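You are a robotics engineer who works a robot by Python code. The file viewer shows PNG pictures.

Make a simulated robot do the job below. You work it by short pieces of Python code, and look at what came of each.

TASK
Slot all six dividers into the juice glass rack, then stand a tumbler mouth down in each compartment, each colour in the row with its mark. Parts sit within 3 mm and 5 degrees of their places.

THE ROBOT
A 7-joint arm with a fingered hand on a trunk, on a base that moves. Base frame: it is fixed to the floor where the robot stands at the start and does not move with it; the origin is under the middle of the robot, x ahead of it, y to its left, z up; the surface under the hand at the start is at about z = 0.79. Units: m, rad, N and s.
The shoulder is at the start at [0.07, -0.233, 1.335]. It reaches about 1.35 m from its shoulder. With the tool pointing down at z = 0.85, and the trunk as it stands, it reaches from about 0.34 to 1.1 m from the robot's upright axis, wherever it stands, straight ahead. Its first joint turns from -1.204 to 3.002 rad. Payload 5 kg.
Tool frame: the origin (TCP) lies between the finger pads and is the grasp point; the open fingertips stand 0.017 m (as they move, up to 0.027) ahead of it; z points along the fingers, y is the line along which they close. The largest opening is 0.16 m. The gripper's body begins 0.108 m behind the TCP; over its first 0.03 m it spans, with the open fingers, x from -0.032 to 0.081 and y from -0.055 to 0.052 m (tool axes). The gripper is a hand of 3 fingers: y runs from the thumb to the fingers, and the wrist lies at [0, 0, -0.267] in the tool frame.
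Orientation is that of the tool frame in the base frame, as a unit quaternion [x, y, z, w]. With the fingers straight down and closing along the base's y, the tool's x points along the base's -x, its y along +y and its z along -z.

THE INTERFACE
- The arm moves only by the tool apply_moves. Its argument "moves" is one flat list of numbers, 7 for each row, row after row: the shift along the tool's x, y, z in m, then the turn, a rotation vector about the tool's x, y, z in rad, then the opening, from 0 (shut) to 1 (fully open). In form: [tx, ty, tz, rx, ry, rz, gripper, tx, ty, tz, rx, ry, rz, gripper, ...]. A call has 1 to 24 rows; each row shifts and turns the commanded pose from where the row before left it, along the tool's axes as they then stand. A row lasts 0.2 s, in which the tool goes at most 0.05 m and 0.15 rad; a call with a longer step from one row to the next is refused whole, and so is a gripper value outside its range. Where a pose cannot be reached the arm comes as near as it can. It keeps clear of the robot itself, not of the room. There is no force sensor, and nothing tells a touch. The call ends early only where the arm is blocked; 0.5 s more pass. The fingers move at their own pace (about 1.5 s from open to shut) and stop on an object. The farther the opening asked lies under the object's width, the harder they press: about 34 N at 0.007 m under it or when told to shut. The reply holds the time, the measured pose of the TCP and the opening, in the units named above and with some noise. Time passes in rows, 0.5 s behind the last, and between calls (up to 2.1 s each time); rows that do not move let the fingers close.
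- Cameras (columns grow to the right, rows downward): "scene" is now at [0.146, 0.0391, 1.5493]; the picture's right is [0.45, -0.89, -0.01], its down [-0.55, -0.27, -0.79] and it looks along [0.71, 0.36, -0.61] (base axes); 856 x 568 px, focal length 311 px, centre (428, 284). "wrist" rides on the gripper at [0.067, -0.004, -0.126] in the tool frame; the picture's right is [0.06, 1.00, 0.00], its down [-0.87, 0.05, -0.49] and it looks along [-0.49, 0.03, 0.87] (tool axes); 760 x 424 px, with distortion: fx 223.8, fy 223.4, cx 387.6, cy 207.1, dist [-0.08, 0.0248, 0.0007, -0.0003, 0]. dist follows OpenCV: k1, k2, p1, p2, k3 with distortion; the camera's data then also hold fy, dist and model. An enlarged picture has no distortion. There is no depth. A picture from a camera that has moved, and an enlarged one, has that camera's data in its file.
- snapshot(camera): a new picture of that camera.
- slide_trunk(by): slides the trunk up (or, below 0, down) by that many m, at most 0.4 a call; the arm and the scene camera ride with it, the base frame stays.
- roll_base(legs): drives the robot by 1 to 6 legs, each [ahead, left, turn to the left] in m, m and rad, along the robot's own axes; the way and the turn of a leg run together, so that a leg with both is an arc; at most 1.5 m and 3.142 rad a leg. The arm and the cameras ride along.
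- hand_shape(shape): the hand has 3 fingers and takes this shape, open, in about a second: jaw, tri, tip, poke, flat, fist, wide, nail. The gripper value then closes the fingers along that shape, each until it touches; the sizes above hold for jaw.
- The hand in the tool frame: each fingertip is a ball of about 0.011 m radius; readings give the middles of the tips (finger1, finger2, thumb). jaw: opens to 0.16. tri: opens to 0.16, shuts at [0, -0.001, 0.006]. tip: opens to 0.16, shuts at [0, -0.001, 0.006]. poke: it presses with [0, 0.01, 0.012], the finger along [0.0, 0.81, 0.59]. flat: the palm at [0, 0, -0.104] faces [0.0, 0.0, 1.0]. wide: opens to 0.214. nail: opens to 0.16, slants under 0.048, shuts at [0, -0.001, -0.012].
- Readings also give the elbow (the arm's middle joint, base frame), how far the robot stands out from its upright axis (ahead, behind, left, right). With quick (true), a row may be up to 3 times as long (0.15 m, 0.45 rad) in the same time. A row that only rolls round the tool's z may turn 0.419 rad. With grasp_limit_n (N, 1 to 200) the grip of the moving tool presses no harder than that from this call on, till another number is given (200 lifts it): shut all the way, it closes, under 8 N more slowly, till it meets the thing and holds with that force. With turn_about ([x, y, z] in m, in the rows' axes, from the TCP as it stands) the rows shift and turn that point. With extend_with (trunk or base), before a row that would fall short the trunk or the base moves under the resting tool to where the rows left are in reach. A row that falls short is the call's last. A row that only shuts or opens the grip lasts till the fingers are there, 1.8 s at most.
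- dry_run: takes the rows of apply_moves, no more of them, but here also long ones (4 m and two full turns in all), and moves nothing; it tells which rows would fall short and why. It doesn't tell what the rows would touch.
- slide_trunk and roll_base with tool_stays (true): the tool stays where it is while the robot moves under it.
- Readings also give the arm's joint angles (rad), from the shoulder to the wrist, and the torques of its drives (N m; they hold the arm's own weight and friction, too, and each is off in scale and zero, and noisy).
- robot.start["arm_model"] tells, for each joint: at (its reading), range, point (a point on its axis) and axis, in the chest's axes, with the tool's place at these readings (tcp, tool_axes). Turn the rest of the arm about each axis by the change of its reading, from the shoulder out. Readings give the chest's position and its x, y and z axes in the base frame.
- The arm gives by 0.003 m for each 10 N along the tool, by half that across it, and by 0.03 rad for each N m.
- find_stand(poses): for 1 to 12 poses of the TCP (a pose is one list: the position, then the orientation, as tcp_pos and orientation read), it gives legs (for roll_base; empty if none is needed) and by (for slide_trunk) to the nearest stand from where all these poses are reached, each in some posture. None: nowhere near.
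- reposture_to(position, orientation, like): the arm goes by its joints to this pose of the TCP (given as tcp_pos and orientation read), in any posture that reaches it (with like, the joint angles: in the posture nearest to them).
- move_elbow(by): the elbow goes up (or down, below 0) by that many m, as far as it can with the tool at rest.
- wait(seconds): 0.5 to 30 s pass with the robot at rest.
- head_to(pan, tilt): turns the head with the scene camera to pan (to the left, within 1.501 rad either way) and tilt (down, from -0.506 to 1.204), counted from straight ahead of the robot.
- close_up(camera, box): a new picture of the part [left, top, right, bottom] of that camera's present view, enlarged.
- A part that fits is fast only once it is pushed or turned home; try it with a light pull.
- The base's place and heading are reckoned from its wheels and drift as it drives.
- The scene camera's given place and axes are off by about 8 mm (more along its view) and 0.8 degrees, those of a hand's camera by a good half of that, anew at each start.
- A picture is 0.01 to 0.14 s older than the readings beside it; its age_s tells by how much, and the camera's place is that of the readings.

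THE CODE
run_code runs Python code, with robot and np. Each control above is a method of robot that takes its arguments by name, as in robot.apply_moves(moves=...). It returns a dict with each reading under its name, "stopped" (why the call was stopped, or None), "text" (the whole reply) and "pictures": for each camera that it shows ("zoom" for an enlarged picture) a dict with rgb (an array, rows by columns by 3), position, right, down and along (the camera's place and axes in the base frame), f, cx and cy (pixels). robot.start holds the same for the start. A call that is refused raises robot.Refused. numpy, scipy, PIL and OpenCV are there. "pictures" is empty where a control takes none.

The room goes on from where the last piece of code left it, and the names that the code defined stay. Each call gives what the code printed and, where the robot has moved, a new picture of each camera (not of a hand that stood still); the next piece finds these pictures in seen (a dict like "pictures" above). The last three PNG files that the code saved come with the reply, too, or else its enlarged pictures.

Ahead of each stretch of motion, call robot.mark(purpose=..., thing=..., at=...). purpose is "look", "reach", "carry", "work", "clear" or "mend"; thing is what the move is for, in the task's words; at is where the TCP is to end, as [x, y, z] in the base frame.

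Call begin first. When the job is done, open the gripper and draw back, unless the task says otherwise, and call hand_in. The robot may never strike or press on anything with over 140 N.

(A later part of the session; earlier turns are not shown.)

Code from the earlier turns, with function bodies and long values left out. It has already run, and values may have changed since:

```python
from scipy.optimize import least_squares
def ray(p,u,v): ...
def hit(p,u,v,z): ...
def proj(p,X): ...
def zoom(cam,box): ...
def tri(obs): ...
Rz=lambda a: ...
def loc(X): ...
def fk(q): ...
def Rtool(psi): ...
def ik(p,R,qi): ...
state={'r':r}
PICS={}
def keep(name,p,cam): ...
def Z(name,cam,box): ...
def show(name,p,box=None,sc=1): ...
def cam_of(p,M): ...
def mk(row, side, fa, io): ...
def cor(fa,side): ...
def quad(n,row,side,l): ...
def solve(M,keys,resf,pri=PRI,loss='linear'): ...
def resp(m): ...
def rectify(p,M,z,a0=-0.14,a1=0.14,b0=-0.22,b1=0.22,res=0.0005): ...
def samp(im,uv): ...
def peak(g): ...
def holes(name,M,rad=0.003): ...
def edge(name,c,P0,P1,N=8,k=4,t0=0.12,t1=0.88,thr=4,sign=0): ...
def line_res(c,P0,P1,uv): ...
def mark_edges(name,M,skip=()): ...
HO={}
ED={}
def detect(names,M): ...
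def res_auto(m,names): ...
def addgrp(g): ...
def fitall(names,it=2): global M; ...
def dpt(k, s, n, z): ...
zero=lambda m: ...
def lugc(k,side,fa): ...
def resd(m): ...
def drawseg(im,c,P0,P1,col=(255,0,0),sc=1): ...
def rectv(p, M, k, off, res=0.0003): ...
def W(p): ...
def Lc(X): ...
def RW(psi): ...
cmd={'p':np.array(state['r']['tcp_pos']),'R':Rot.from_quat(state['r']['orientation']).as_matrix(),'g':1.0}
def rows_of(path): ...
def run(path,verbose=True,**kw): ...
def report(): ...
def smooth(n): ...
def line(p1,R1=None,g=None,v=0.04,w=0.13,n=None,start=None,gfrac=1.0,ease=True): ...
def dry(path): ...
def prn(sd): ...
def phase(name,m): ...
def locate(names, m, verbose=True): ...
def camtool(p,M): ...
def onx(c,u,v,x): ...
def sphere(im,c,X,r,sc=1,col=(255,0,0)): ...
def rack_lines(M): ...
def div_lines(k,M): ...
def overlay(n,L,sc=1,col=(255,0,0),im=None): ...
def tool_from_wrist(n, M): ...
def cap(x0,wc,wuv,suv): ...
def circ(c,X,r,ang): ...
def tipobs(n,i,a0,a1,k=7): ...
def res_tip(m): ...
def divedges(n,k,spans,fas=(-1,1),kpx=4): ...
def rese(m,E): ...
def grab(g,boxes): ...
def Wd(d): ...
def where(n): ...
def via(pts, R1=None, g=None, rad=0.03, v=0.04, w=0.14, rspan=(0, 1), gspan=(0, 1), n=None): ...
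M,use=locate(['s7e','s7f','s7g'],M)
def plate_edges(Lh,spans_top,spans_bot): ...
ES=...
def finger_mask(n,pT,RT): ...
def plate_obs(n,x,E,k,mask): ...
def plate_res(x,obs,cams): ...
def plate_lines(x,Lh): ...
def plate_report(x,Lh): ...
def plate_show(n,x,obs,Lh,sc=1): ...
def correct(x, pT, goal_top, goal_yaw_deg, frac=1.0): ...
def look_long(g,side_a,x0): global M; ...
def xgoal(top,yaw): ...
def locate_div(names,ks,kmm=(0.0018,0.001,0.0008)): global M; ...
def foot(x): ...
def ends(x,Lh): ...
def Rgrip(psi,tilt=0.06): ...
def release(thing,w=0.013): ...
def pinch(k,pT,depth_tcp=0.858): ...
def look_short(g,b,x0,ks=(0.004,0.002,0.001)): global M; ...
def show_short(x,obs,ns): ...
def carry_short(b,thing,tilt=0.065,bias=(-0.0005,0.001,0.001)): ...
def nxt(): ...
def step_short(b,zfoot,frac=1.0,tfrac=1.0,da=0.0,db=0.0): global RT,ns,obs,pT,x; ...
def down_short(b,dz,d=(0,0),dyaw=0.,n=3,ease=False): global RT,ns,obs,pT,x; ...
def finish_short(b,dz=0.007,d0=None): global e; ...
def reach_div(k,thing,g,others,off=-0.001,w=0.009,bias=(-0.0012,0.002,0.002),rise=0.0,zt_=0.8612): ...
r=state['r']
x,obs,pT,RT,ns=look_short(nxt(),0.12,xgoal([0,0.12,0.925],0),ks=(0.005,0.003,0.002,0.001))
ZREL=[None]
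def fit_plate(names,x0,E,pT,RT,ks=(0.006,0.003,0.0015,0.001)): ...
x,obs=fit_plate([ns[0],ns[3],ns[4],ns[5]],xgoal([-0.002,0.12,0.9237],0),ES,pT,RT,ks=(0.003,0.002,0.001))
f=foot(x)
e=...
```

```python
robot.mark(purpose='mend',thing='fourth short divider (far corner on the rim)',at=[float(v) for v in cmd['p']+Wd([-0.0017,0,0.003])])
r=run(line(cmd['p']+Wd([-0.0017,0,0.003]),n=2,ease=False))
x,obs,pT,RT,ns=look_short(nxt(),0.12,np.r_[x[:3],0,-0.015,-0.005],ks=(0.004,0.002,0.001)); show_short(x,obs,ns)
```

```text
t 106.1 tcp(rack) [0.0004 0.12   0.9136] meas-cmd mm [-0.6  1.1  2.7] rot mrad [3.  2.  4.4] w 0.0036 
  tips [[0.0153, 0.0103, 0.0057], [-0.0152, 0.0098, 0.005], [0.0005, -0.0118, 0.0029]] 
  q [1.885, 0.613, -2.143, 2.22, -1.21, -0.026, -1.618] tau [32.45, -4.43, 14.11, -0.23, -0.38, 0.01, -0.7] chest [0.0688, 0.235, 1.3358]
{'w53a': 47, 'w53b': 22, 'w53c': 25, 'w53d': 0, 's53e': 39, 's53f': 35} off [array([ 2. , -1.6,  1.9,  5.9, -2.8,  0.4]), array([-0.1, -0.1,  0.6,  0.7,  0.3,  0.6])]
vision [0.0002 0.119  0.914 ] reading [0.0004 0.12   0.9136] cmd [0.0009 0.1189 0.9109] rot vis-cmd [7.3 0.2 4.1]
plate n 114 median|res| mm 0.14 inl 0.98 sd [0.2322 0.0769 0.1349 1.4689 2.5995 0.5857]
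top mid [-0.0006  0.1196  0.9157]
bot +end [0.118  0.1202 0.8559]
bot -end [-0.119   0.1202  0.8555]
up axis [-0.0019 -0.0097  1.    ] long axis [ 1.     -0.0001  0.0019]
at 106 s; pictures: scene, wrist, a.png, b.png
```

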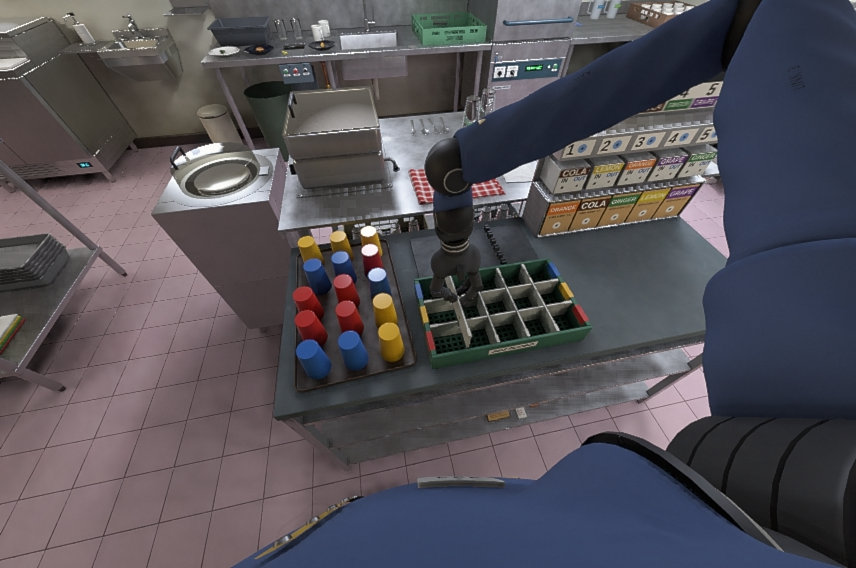

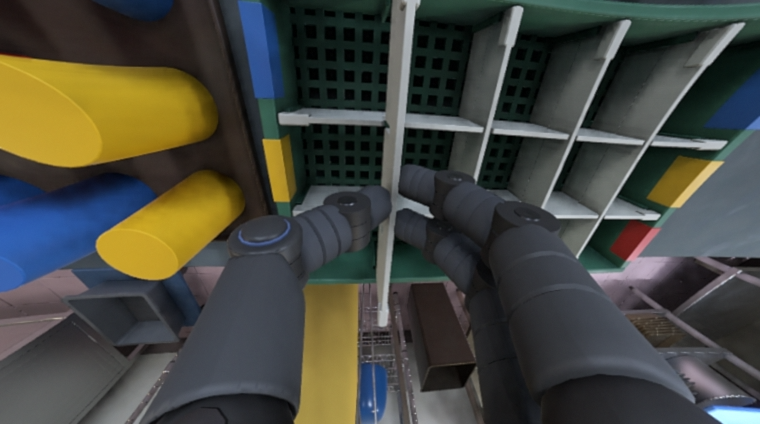

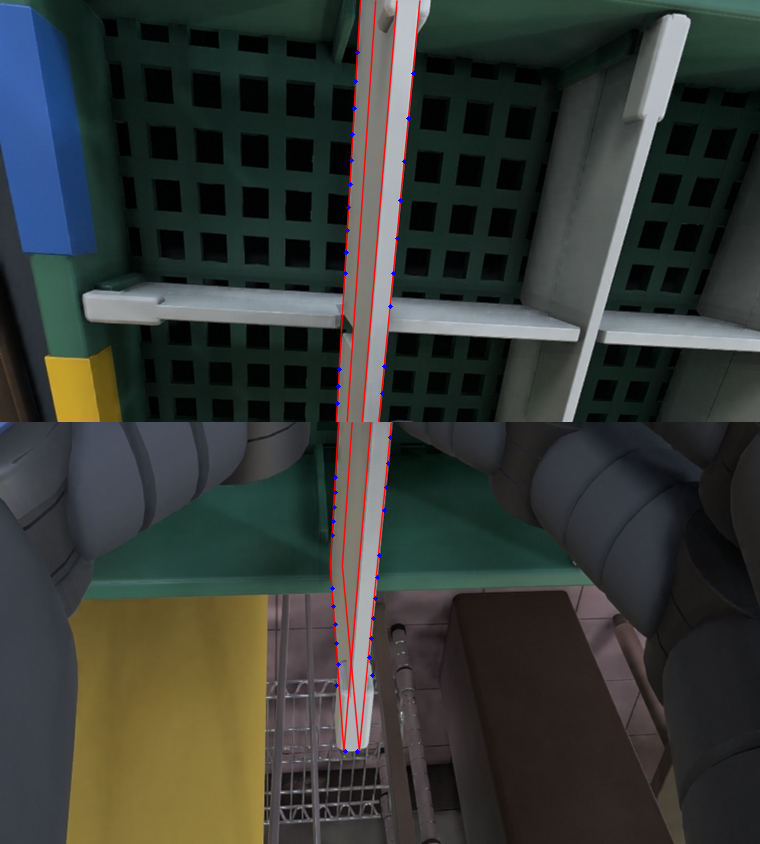

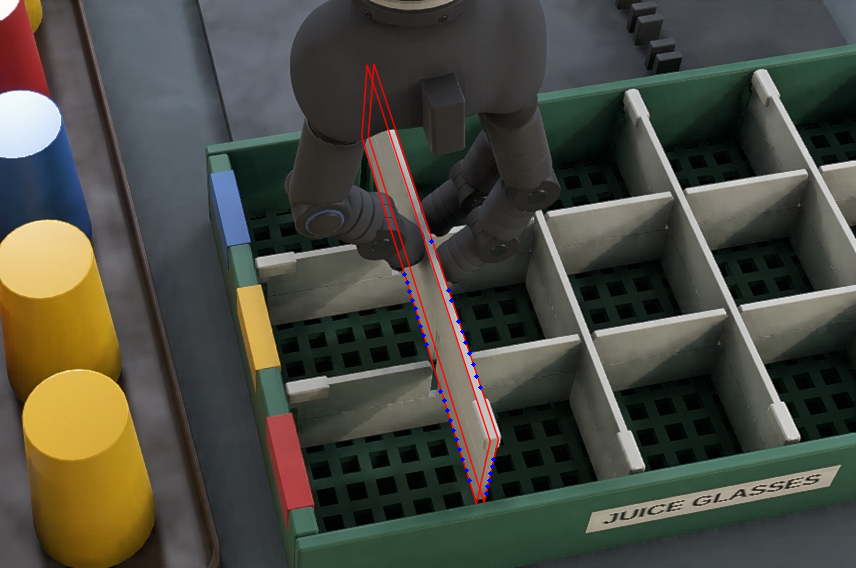

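```python
for n in ns:
    c=cam_of(PICS[n],M); h=HO[n]
    if len(h):
        X=np.stack([(h[:,0]+.5)*M['g'],(h[:,1]+.5)*M['g'],np.full(len(h),M['zf'])],1); e_=proj(c,X)-h[:,2:4]
        print(n,'holes',len(h),'rms',np.sqrt((e_**2).mean()).round(2),'mean',e_.mean(0),end=' ')
    print('edges',[round(float(line_res(c,f0(M),f1(M),uv).mean()),1) for _,f0,f1,uv in ED[n]])
M_keep=dict(M)
def locate2(names,m):
    # as locate, but with hard outlier rejection on the mark edges
    g=PICS[names[0]]['grp']; gk=[f'{g}_{i}' for i in range(6)]; use=[n for n in names if len(HO[n])+len(ED[n])]
    m,sd,s=solve(m,gk,lambda mm:(lambda e:np.sign(e)*np.sqrt(np.log1p((e/0.4)**2)))(res_auto(mm,use)),pri={k:0.002 for k in gk})
    print(g,np.array([m[k] for k in gk])*1000); return m
M=locate2(ns[:4],M); M=locate2(ns[4:],M); pT,RT=where(ns[1])
x,obs=fit_plate([ns[0],ns[3],ns[4],ns[5]],x,ES,pT,RT,ks=(0.002,0.001)); plate_report(x,0.1185)
L=rack_lines(M); show('a',np.vstack([overlay(n,L,2) for n in(ns[0],ns[3])]))
```

```text
w53a holes 47 rms 0.38 mean [-0.1601  0.0186] edges [-0.2, -0.3, 0.2, -0.6]
w53b holes 22 rms 0.48 mean [-0.3242  0.0085] edges [-0.2, 0.0, -0.2, 0.3, -0.6]
w53c holes 25 rms 0.3 mean [ 0.0439 -0.0094] edges []
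edges []
s53e holes 39 rms 0.32 mean [0.0628 0.0606] edges [0.0, 0.3, -0.0, -0.0, -0.1, 0.2, -0.1, -0.7, 0.2, -0.0, 0.2, 0.2, 0.1, -0.0, -0.0, -0.0, 0.2, -0.1, 0.0, 0.2, -0.2, 0.4, 0.0, 0.1, -0.1, 0.4, -0.2]
s53f holes 35 rms 0.37 mean [0.0573 0.0838] edges [0.3, -0.1, -0.7, 0.1, 0.0, -0.1, 0.2, -0.2, 0.1, -0.1, 0.4, -0.3]
gw53 [ 1.997  -0.9331  1.6068  3.1713 -2.8436  0.5796]
gs53 [-0.7577 -0.1918  0.0709  0.612  -0.6844  0.7577]
vision [0.0001 0.1193 0.9137] reading [0.0004 0.12   0.9136] cmd [0.0009 0.1189 0.9109] rot vis-cmd [4.6 0.1 4.3]
plate n 112 median|res| mm 0.06 inl 0.98 sd [0.2012 0.0525 0.125  1.0207 2.1448 0.4811]
top mid [-0.0005  0.1197  0.9155]
bot +end [0.118  0.1203 0.8555]
bot -end [-0.119   0.1201  0.8555]
up axis [-0.     -0.0081  1.    ] long axis [1.     0.0008 0.    ]
at 106 s; pictures: a.png
```

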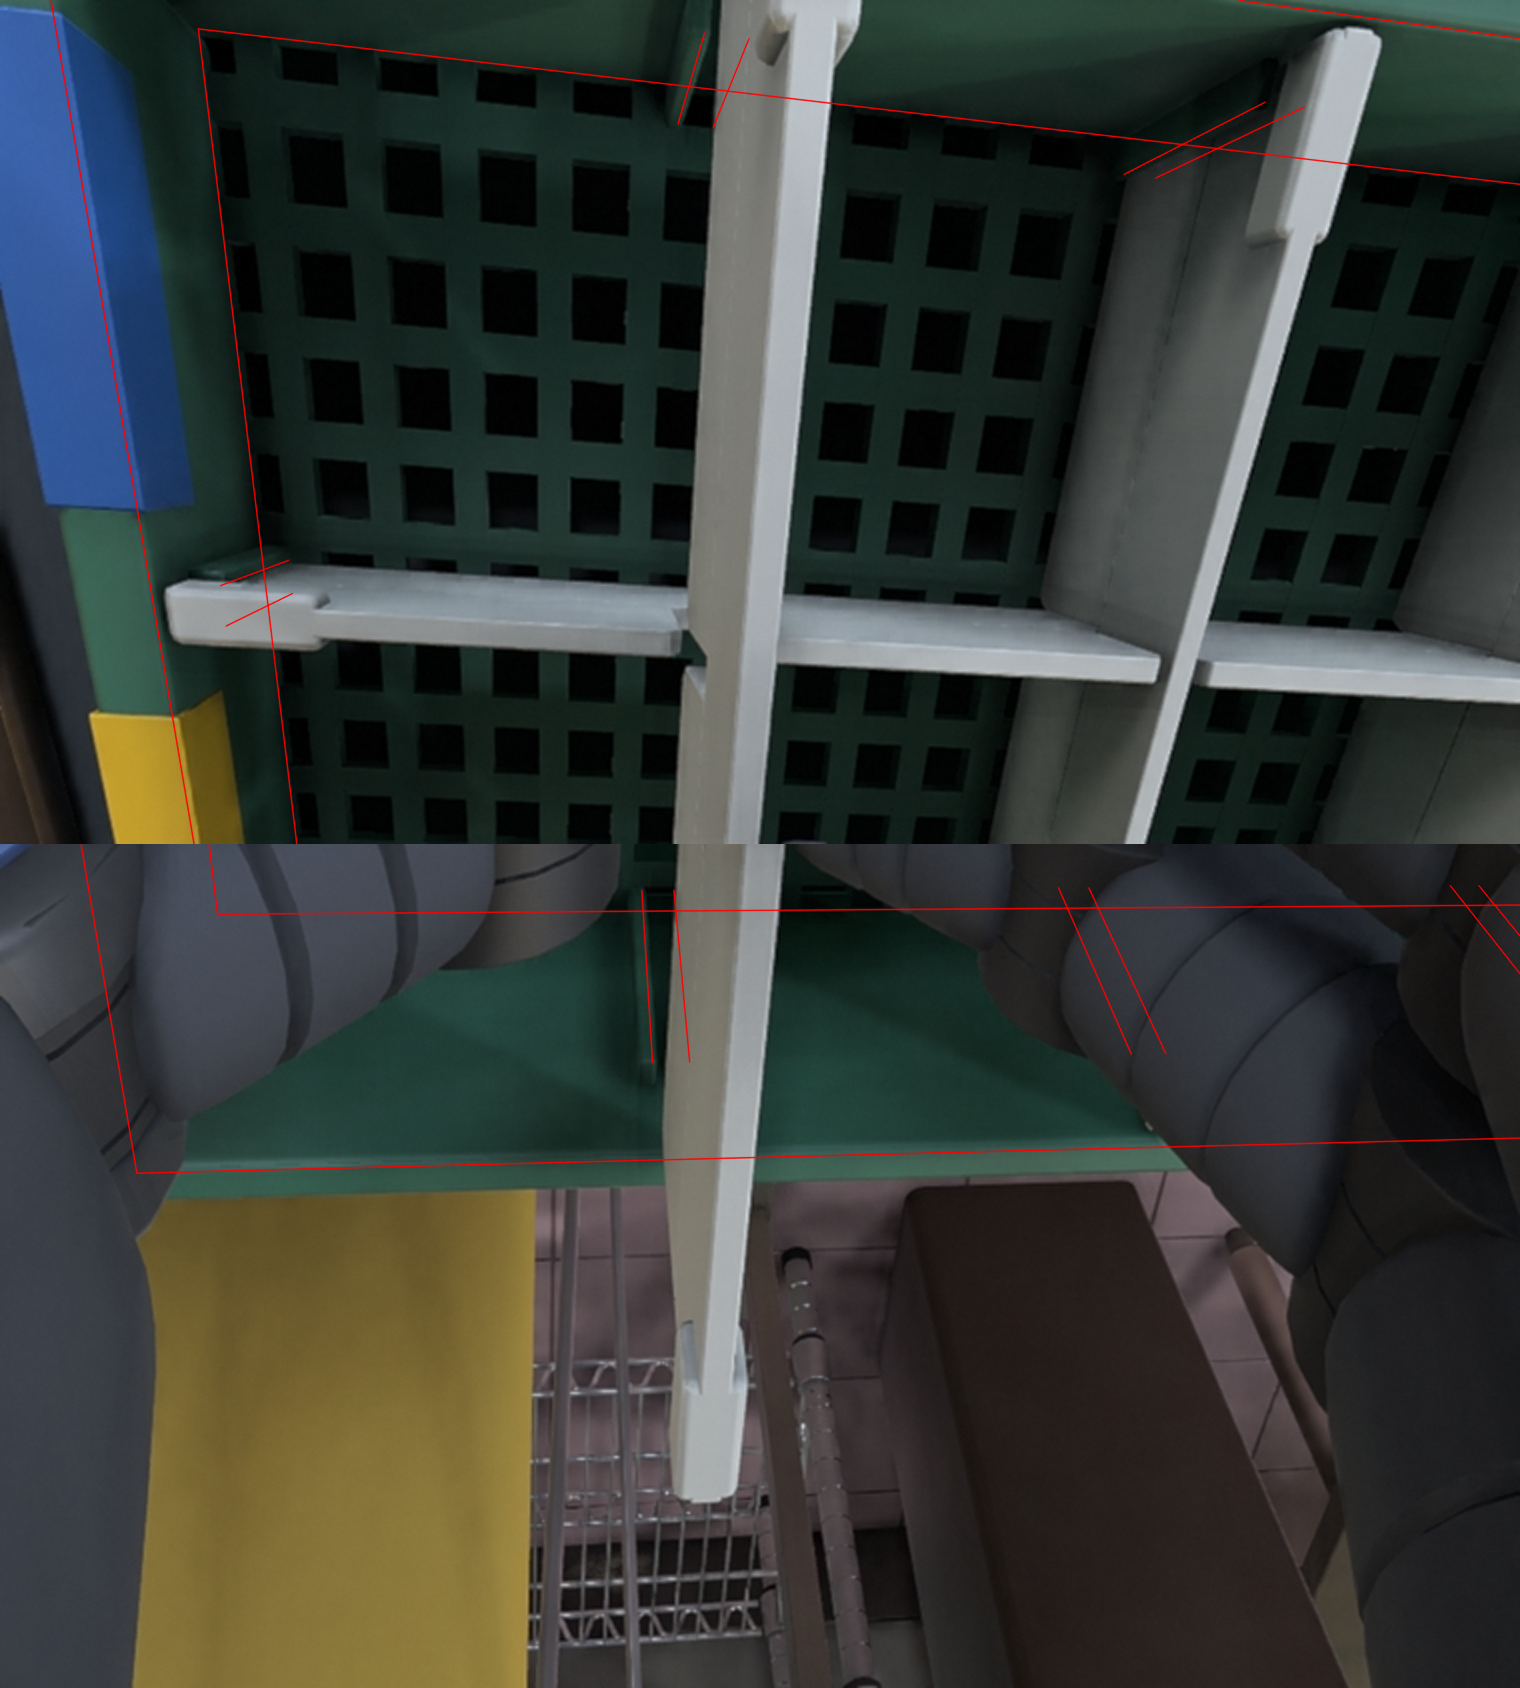

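```python
e=down_short(0.12,foot(x)[2]-0.8468,d=(-0.0003,0.0002),n=2)
if np.abs(e[:,1]-0.1201).max()<0.0007 and e[:,2].max()<0.85:
    robot.mark(purpose='carry',thing='fourth short divider',at=[float(v) for v in W([0,0.12,0.857])])
    ok=finish_short(0.12,0.0065,d0=(0.,(0.1201-foot(x)[1])*0.6)); print(ok)
show_short(x,obs,ns)
```

```text
{'w54a': 48, 'w54b': 21, 'w54c': 17, 'w54d': 0, 's54e': 37, 's54f': 34} off [array([ 2.1, -0.9,  1.6,  4.1, -2.6,  0. ]), array([-0.2, -0.3,  0.6,  0.9,  0.1,  0.7])]
vision [-0.0004  0.1187  0.9052] reading [-0.0006  0.1205  0.9049] cmd [0.0006 0.1191 0.9022] rot vis-cmd [6.3 0.1 4.5]
plate n 111 median|res| mm 0.09 inl 0.97 sd [0.2281 0.0612 0.127  1.1824 2.2118 0.503 ]
top mid [-0.001   0.1192  0.907 ]
bot +end [0.1174 0.1192 0.8468]
bot -end [-0.1196  0.1209  0.8472]
up axis [ 0.0016 -0.0139  0.9999] long axis [ 1.     -0.0075 -0.0017]
  tau [33.1, -3.66, 13.97, -0.55, -0.45, 0.12, -0.69] tips [[0.0153, 0.0103, 0.0057], [-0.0146, 0.0089, 0.0043], [0.0005, -0.0118, 0.0029]]
at 107 s; pictures: scene, wrist, a.png, b.png
```

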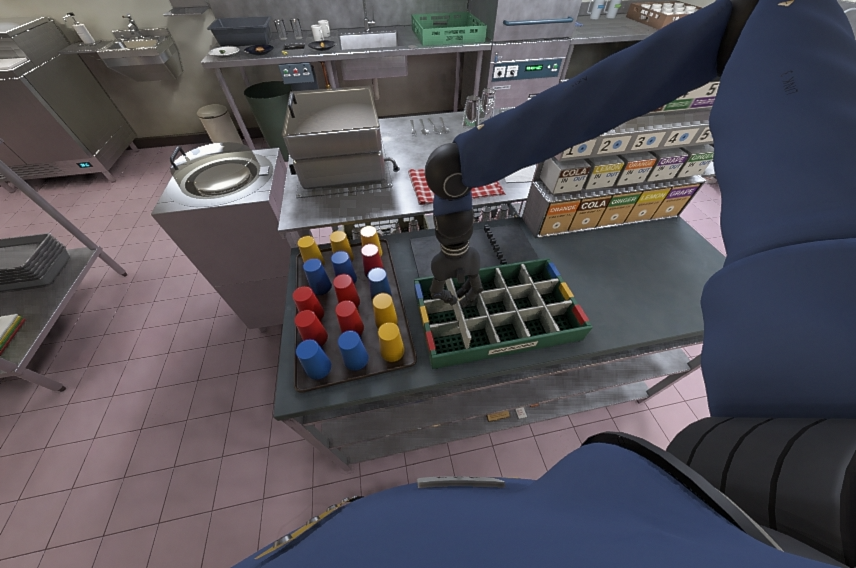

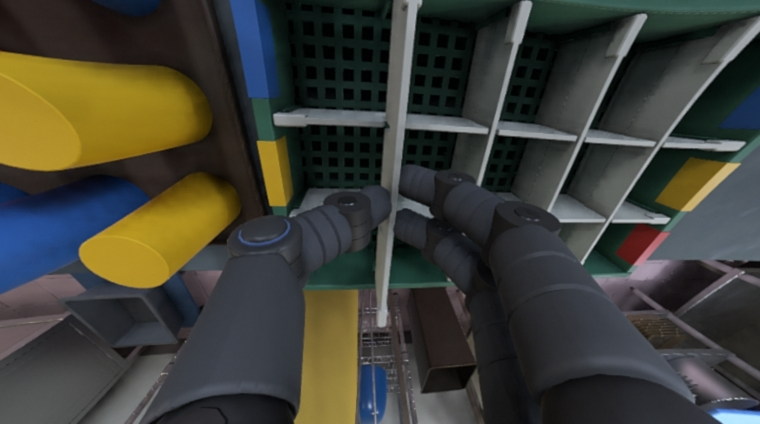

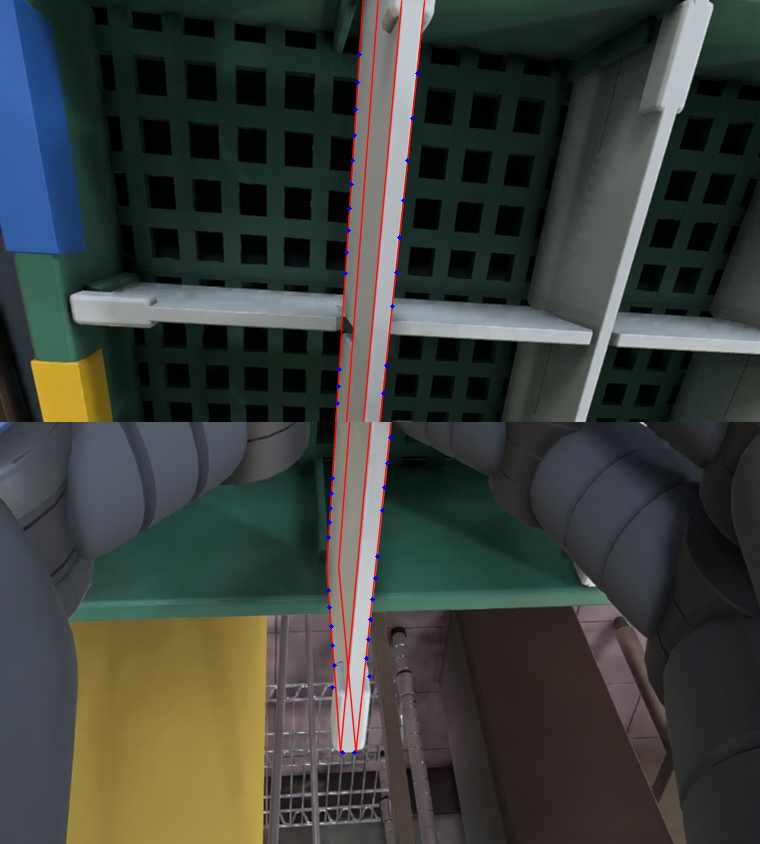

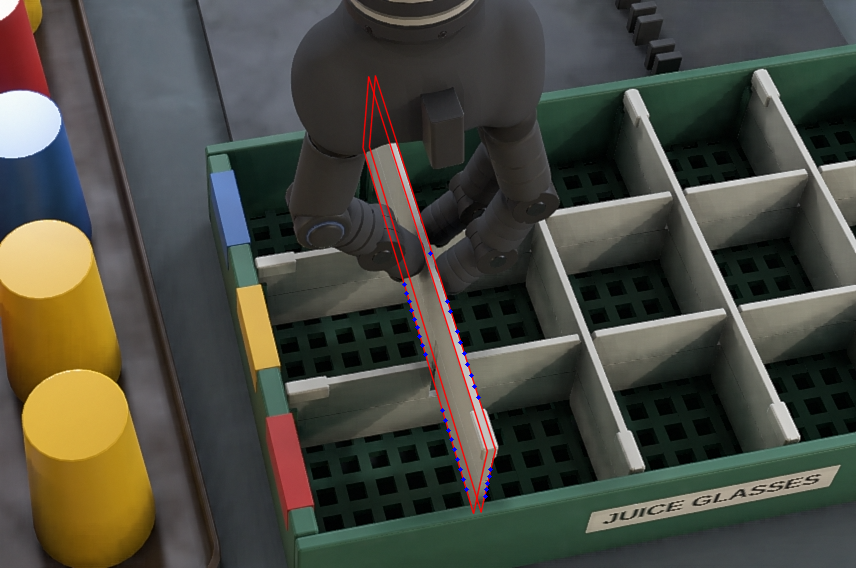

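```python
r=run([(cmd['p']+Wd([0.0002,0.0,-0.0004]),Rz(0.0115)@cmd['R'],0.)])
x,obs,pT,RT,ns=look_short(nxt(),0.12,np.r_[x[:3],x[3],x[4],0],ks=(0.003,0.002,0.001)); e=ends(x,0.1185)
if np.abs(e[:,1]-0.1201).max()<0.0007 and e[:,2].max()<0.85:
    robot.mark(purpose='carry',thing='fourth short divider',at=[float(v) for v in W([0,0.12,0.857])])
    ok=finish_short(0.12,0.0065,d0=(0.,(0.1201-foot(x)[1])*0.6)); print(ok)
show_short(x,obs,ns)
```

```text
t 107.5 tcp(rack) [-0.0005  0.1206  0.9045] meas-cmd mm [-1.3  1.5  2.7] rot mrad [ 0.9  2.7 -0.8] w 0.004 
  tips [[0.0153, 0.0103, 0.0057], [-0.0146, 0.0089, 0.0043], [0.0005, -0.0118, 0.0029]] 
  q [1.871, 0.611, -2.149, 2.215, -1.204, -0.042, -1.632] tau [32.07, -2.74, 13.12, -0.13, -0.43, 0.16, -0.68] chest [0.0687, 0.235, 1.3358]
{'w55a': 42, 'w55b': 21, 'w55c': 16, 'w55d': 0, 's55e': 38, 's55f': 34} off [array([ 1.7, -1. ,  0.9,  6.6, -3.4, -0.6]), array([-0.3, -0.4,  0.7,  1. ,  0.1,  0.8])]
vision [-0.0002  0.1189  0.9048] reading [-0.0005  0.1206  0.9045] cmd [0.0008 0.1191 0.9018] rot vis-cmd [7.8 0.3 2. ]
plate n 111 median|res| mm 0.09 inl 0.98 sd [0.2224 0.0646 0.128  1.2435 2.2787 0.5196]
top mid [-0.0008  0.1194  0.9066]
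bot +end [0.1171 0.1194 0.8454]
bot -end [-0.1199  0.1203  0.8478]
up axis [ 0.0101 -0.0076  0.9999] long axis [ 0.9999 -0.004  -0.0101]
at 108 s; pictures: scene, wrist, a.png, b.png
```

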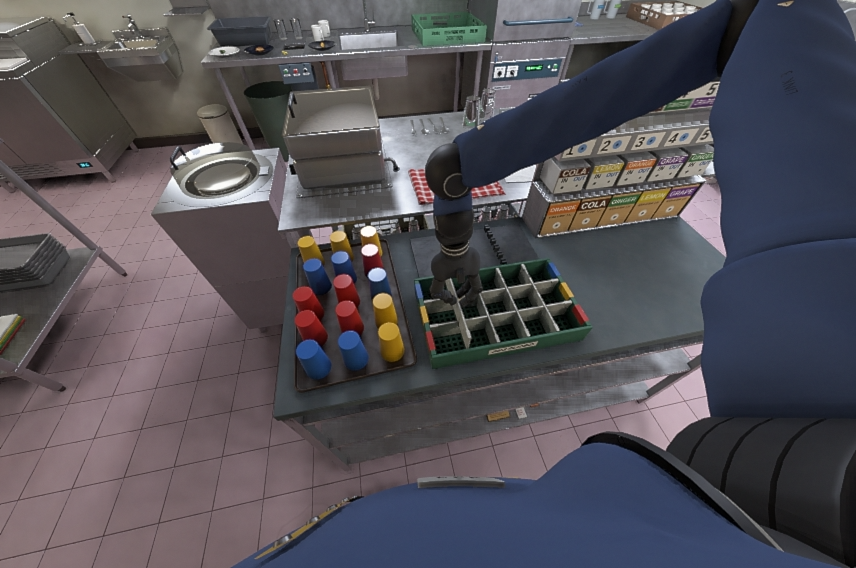

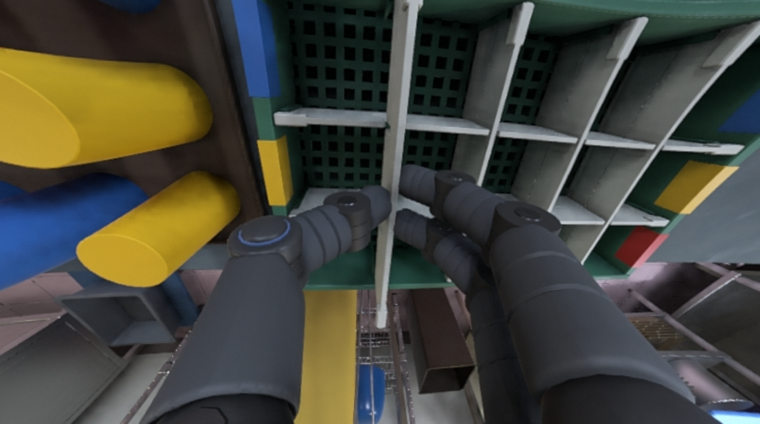

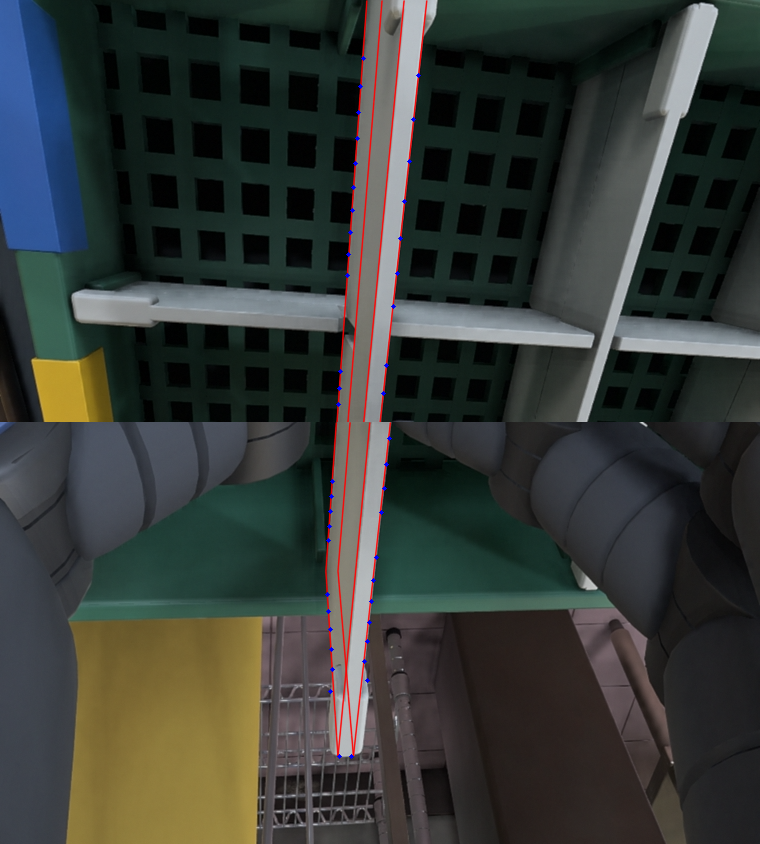

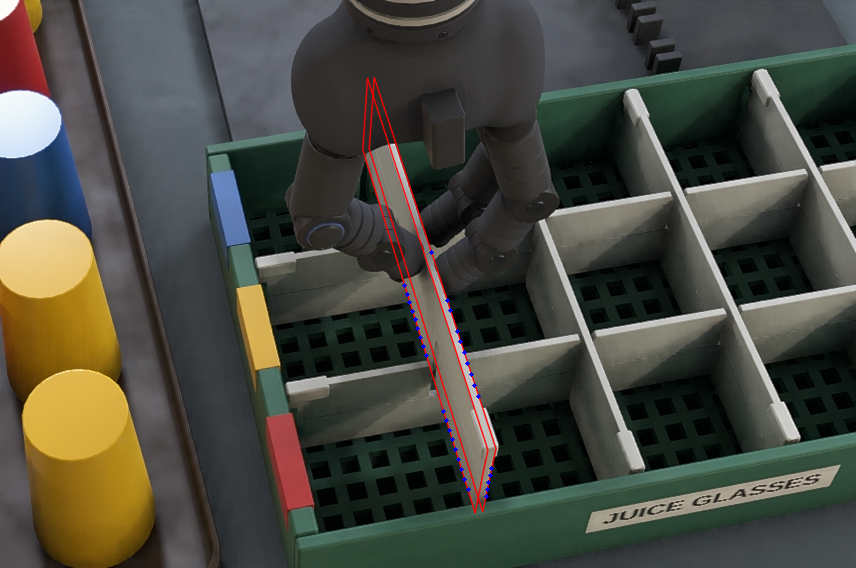

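```python
robot.mark(purpose='carry',thing='fourth short divider',at=[float(v) for v in W([0,0.12,0.857])])
ok=finish_short(0.12,0.0065,d0=(0.0005,0.0005)); print(ok)
show_short(x,obs,ns)
```

```text
{'w56a': 39, 'w56b': 21, 'w56c': 15, 'w56d': 0, 's56e': 34, 's56f': 30} off [array([ 0. , -0.4,  1.4,  2.8, -4. , -0.3]), array([ 0.2, -0.3,  0.8,  0.8,  0.7,  0.7])]
vision [0.0007 0.1198 0.8985] reading [0.0017 0.1204 0.8978] cmd [0.0013 0.1196 0.8953] rot vis-cmd [6.4 0.8 2.3]
plate n 113 median|res| mm 0.04 inl 0.98 sd [0.2227 0.0519 0.1207 0.985  2.1194 0.4767]
top mid [0.0005 0.1202 0.9003]
bot +end [0.1168 0.1197 0.8361]
bot -end [-0.12    0.1213  0.8446]
up axis [ 0.0358 -0.0041  0.9994] long axis [ 0.9993 -0.0067 -0.0358]
  tau [31.55, -4.6, 12.57, 1.09, -0.45, 0.82, -0.64] tips [[0.0153, 0.0103, 0.0057], [-0.0146, 0.0089, 0.0043], [0.0005, -0.0118, 0.0029]]
NOT ENTERED
False
at 109 s; pictures: scene, wrist, a.png, b.png
```

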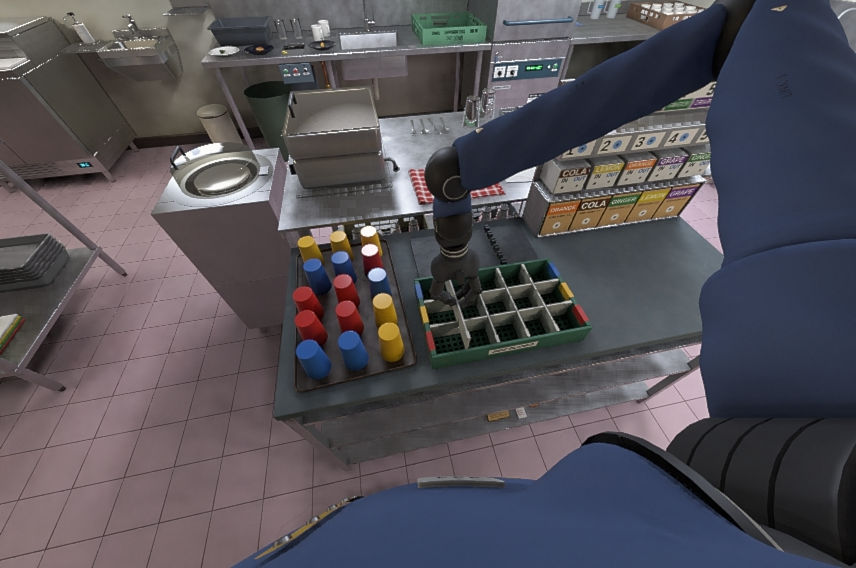

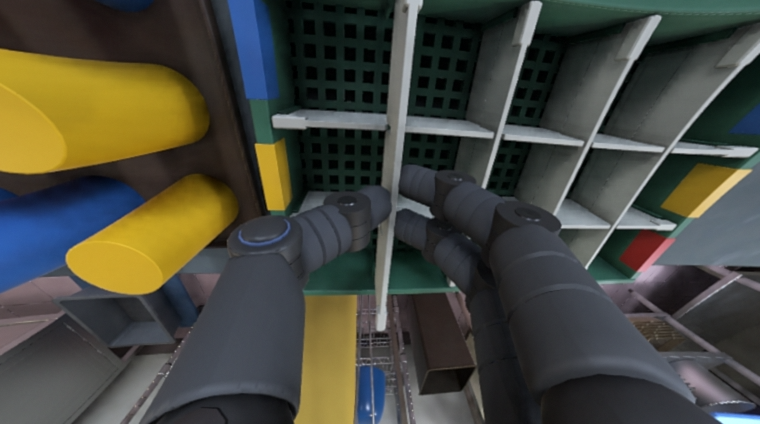

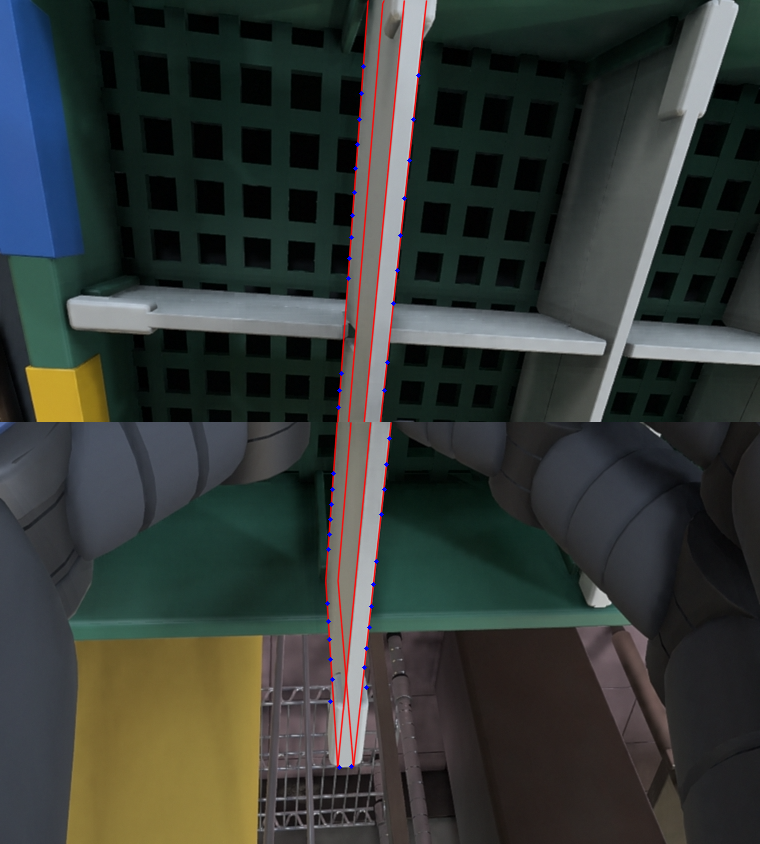

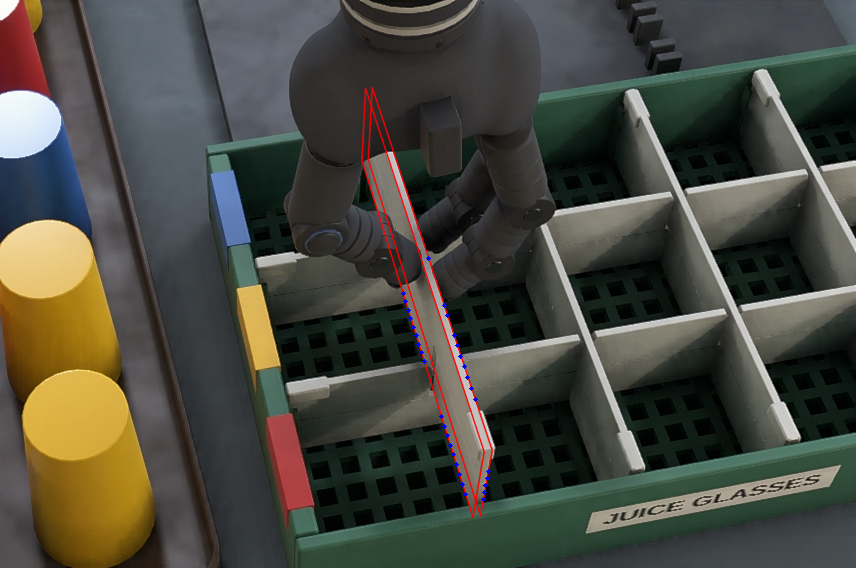

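```python
robot.mark(purpose='mend',thing='fourth short divider (slide the near foot into its guide)',at=[float(v) for v in cmd['p']+Wd([0.0005,-0.0011,0])])
r=run(line(cmd['p']+Wd([0.0005,-0.0011,0.0005]),Rz(0.008)@cmd['R'],n=3,ease=False))
x,obs,pT,RT,ns=look_short(nxt(),0.12,np.r_[x[:3],0,0.02,0],ks=(0.004,0.002,0.001)); show_short(x,obs,ns)
```

```text
t 109.6 tcp(rack) [0.0019 0.1198 0.8975] meas-cmd mm [0.1 1.3 1.7] rot mrad [ 2.3 -1.1  1.6] w 0.0042 
  tips [[0.0153, 0.0103, 0.0057], [-0.0146, 0.0089, 0.0043], [0.0005, -0.0118, 0.0029]] 
  q [1.861, 0.611, -2.152, 2.211, -1.201, -0.058, -1.642] tau [31.86, -3.98, 13.55, -0.19, -0.65, 0.24, -0.64] chest [0.0687, 0.235, 1.3358]
{'w57a': 38, 'w57b': 21, 'w57c': 22, 'w57d': 0, 's57e': 32, 's57f': 28} off [array([ 1.4, -1.3,  1. ,  3.9, -3.4, -0.2]), array([ 0.1, -0.2,  0.7,  0.8,  0.5,  0.6])]
vision [0.0009 0.1189 0.8983] reading [0.0019 0.1198 0.8975] cmd [0.0018 0.1185 0.8958] rot vis-cmd [ 6.1 -4.5  3.1]
plate n 113 median|res| mm 0.06 inl 0.97 sd [0.22   0.0564 0.1219 1.0607 2.4916 0.529 ]
top mid [0.0007 0.1193 0.9   ]
bot +end [0.1168 0.1196 0.8355]
bot -end [-0.12    0.1213  0.8447]
up axis [ 0.0385 -0.0184  0.9991] long axis [ 0.9992 -0.0071 -0.0386]
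at 110 s; pictures: scene, wrist, a.png, b.png
```

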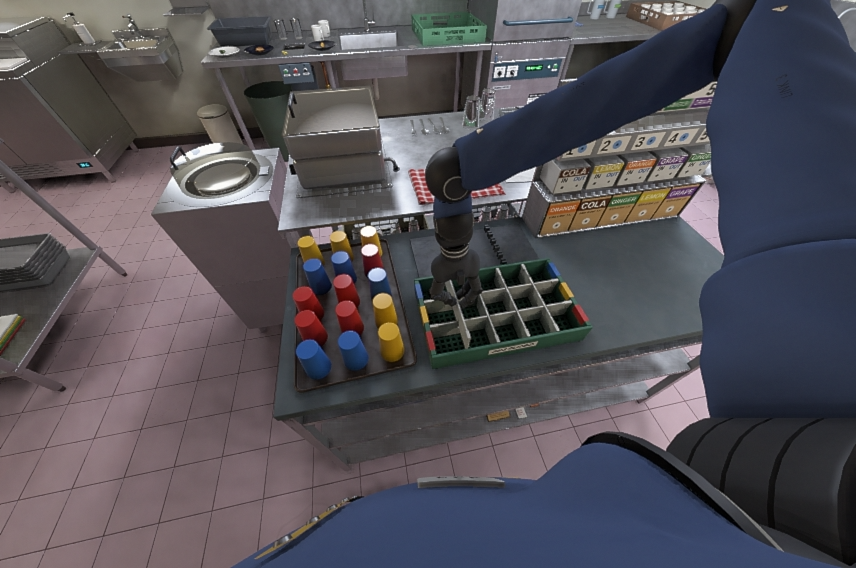

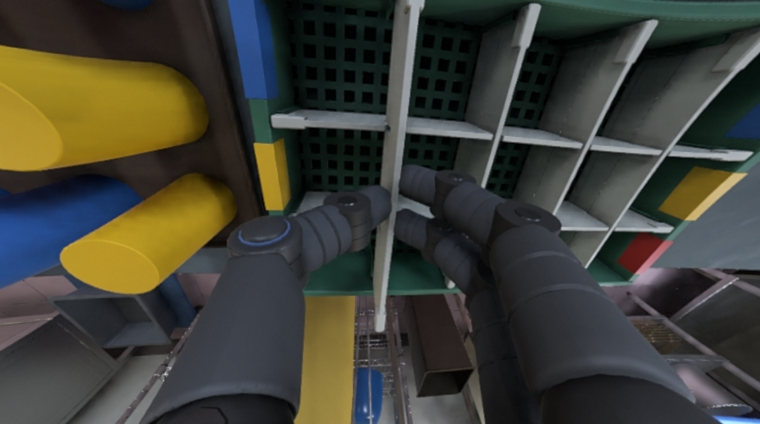

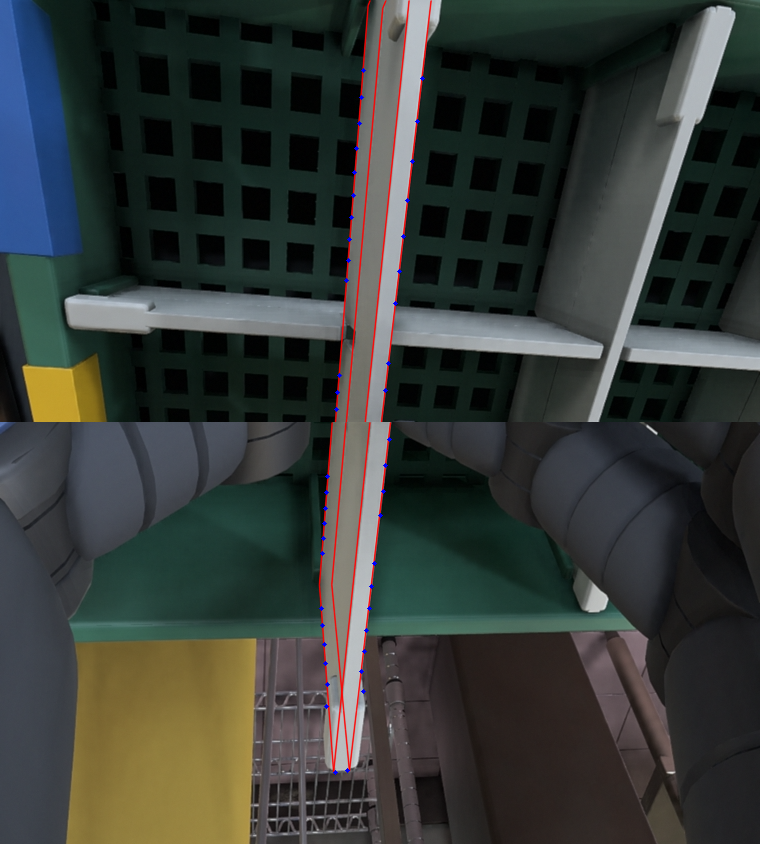

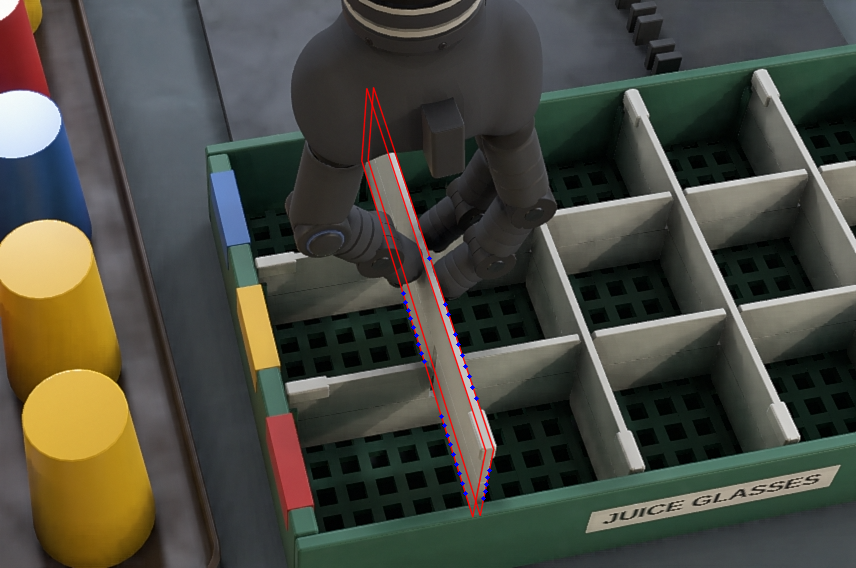

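```python
r=run(line(cmd['p']+Wd([0.0004,0.0,0.003]),n=3,ease=False))
x,obs,pT,RT,ns=look_short(nxt(),0.12,np.r_[x[:3]+[0,0,0.002],0,0.015,0],ks=(0.004,0.002,0.001)); show_short(x,obs,ns)
```

```text
t 110.4 tcp(rack) [-0.0004  0.1196  0.9013] meas-cmd mm [-2.6  1.2  2.5] rot mrad [ 2.  -3.1  1.7] w 0.0042 
  tips [[0.0153, 0.0103, 0.0057], [-0.0146, 0.0089, 0.0043], [0.0005, -0.0118, 0.0029]] 
  q [1.864, 0.611, -2.15, 2.213, -1.203, -0.056, -1.641] tau [32.65, -3.98, 12.9, -0.32, -0.61, 0.0, -0.72] chest [0.0687, 0.235, 1.3358]
{'w58a': 33, 'w58b': 21, 'w58c': 17, 'w58d': 0, 's58e': 38, 's58f': 33} off [array([ 1.8, -0.4,  0.9,  4.4, -5.9,  0.3]), array([-0.3, -0.3,  0.7,  0.9,  0.1,  0.8])]
vision [0.0011 0.1187 0.9011] reading [-0.0004  0.1196  0.9013] cmd [0.0022 0.1185 0.8988] rot vis-cmd [ 6.7 -6.6  3.8]
plate n 112 median|res| mm 0.05 inl 0.98 sd [0.2093 0.0536 0.1241 1.0306 2.1241 0.4869]
top mid [0.0007 0.1191 0.9029]
bot +end [0.1182 0.1195 0.841 ]
bot -end [-0.1188  0.1202  0.8448]
up axis [ 0.0164 -0.0119  0.9998] long axis [ 0.9999 -0.0031 -0.0164]
at 110 s; pictures: scene, wrist, a.png, b.png
```

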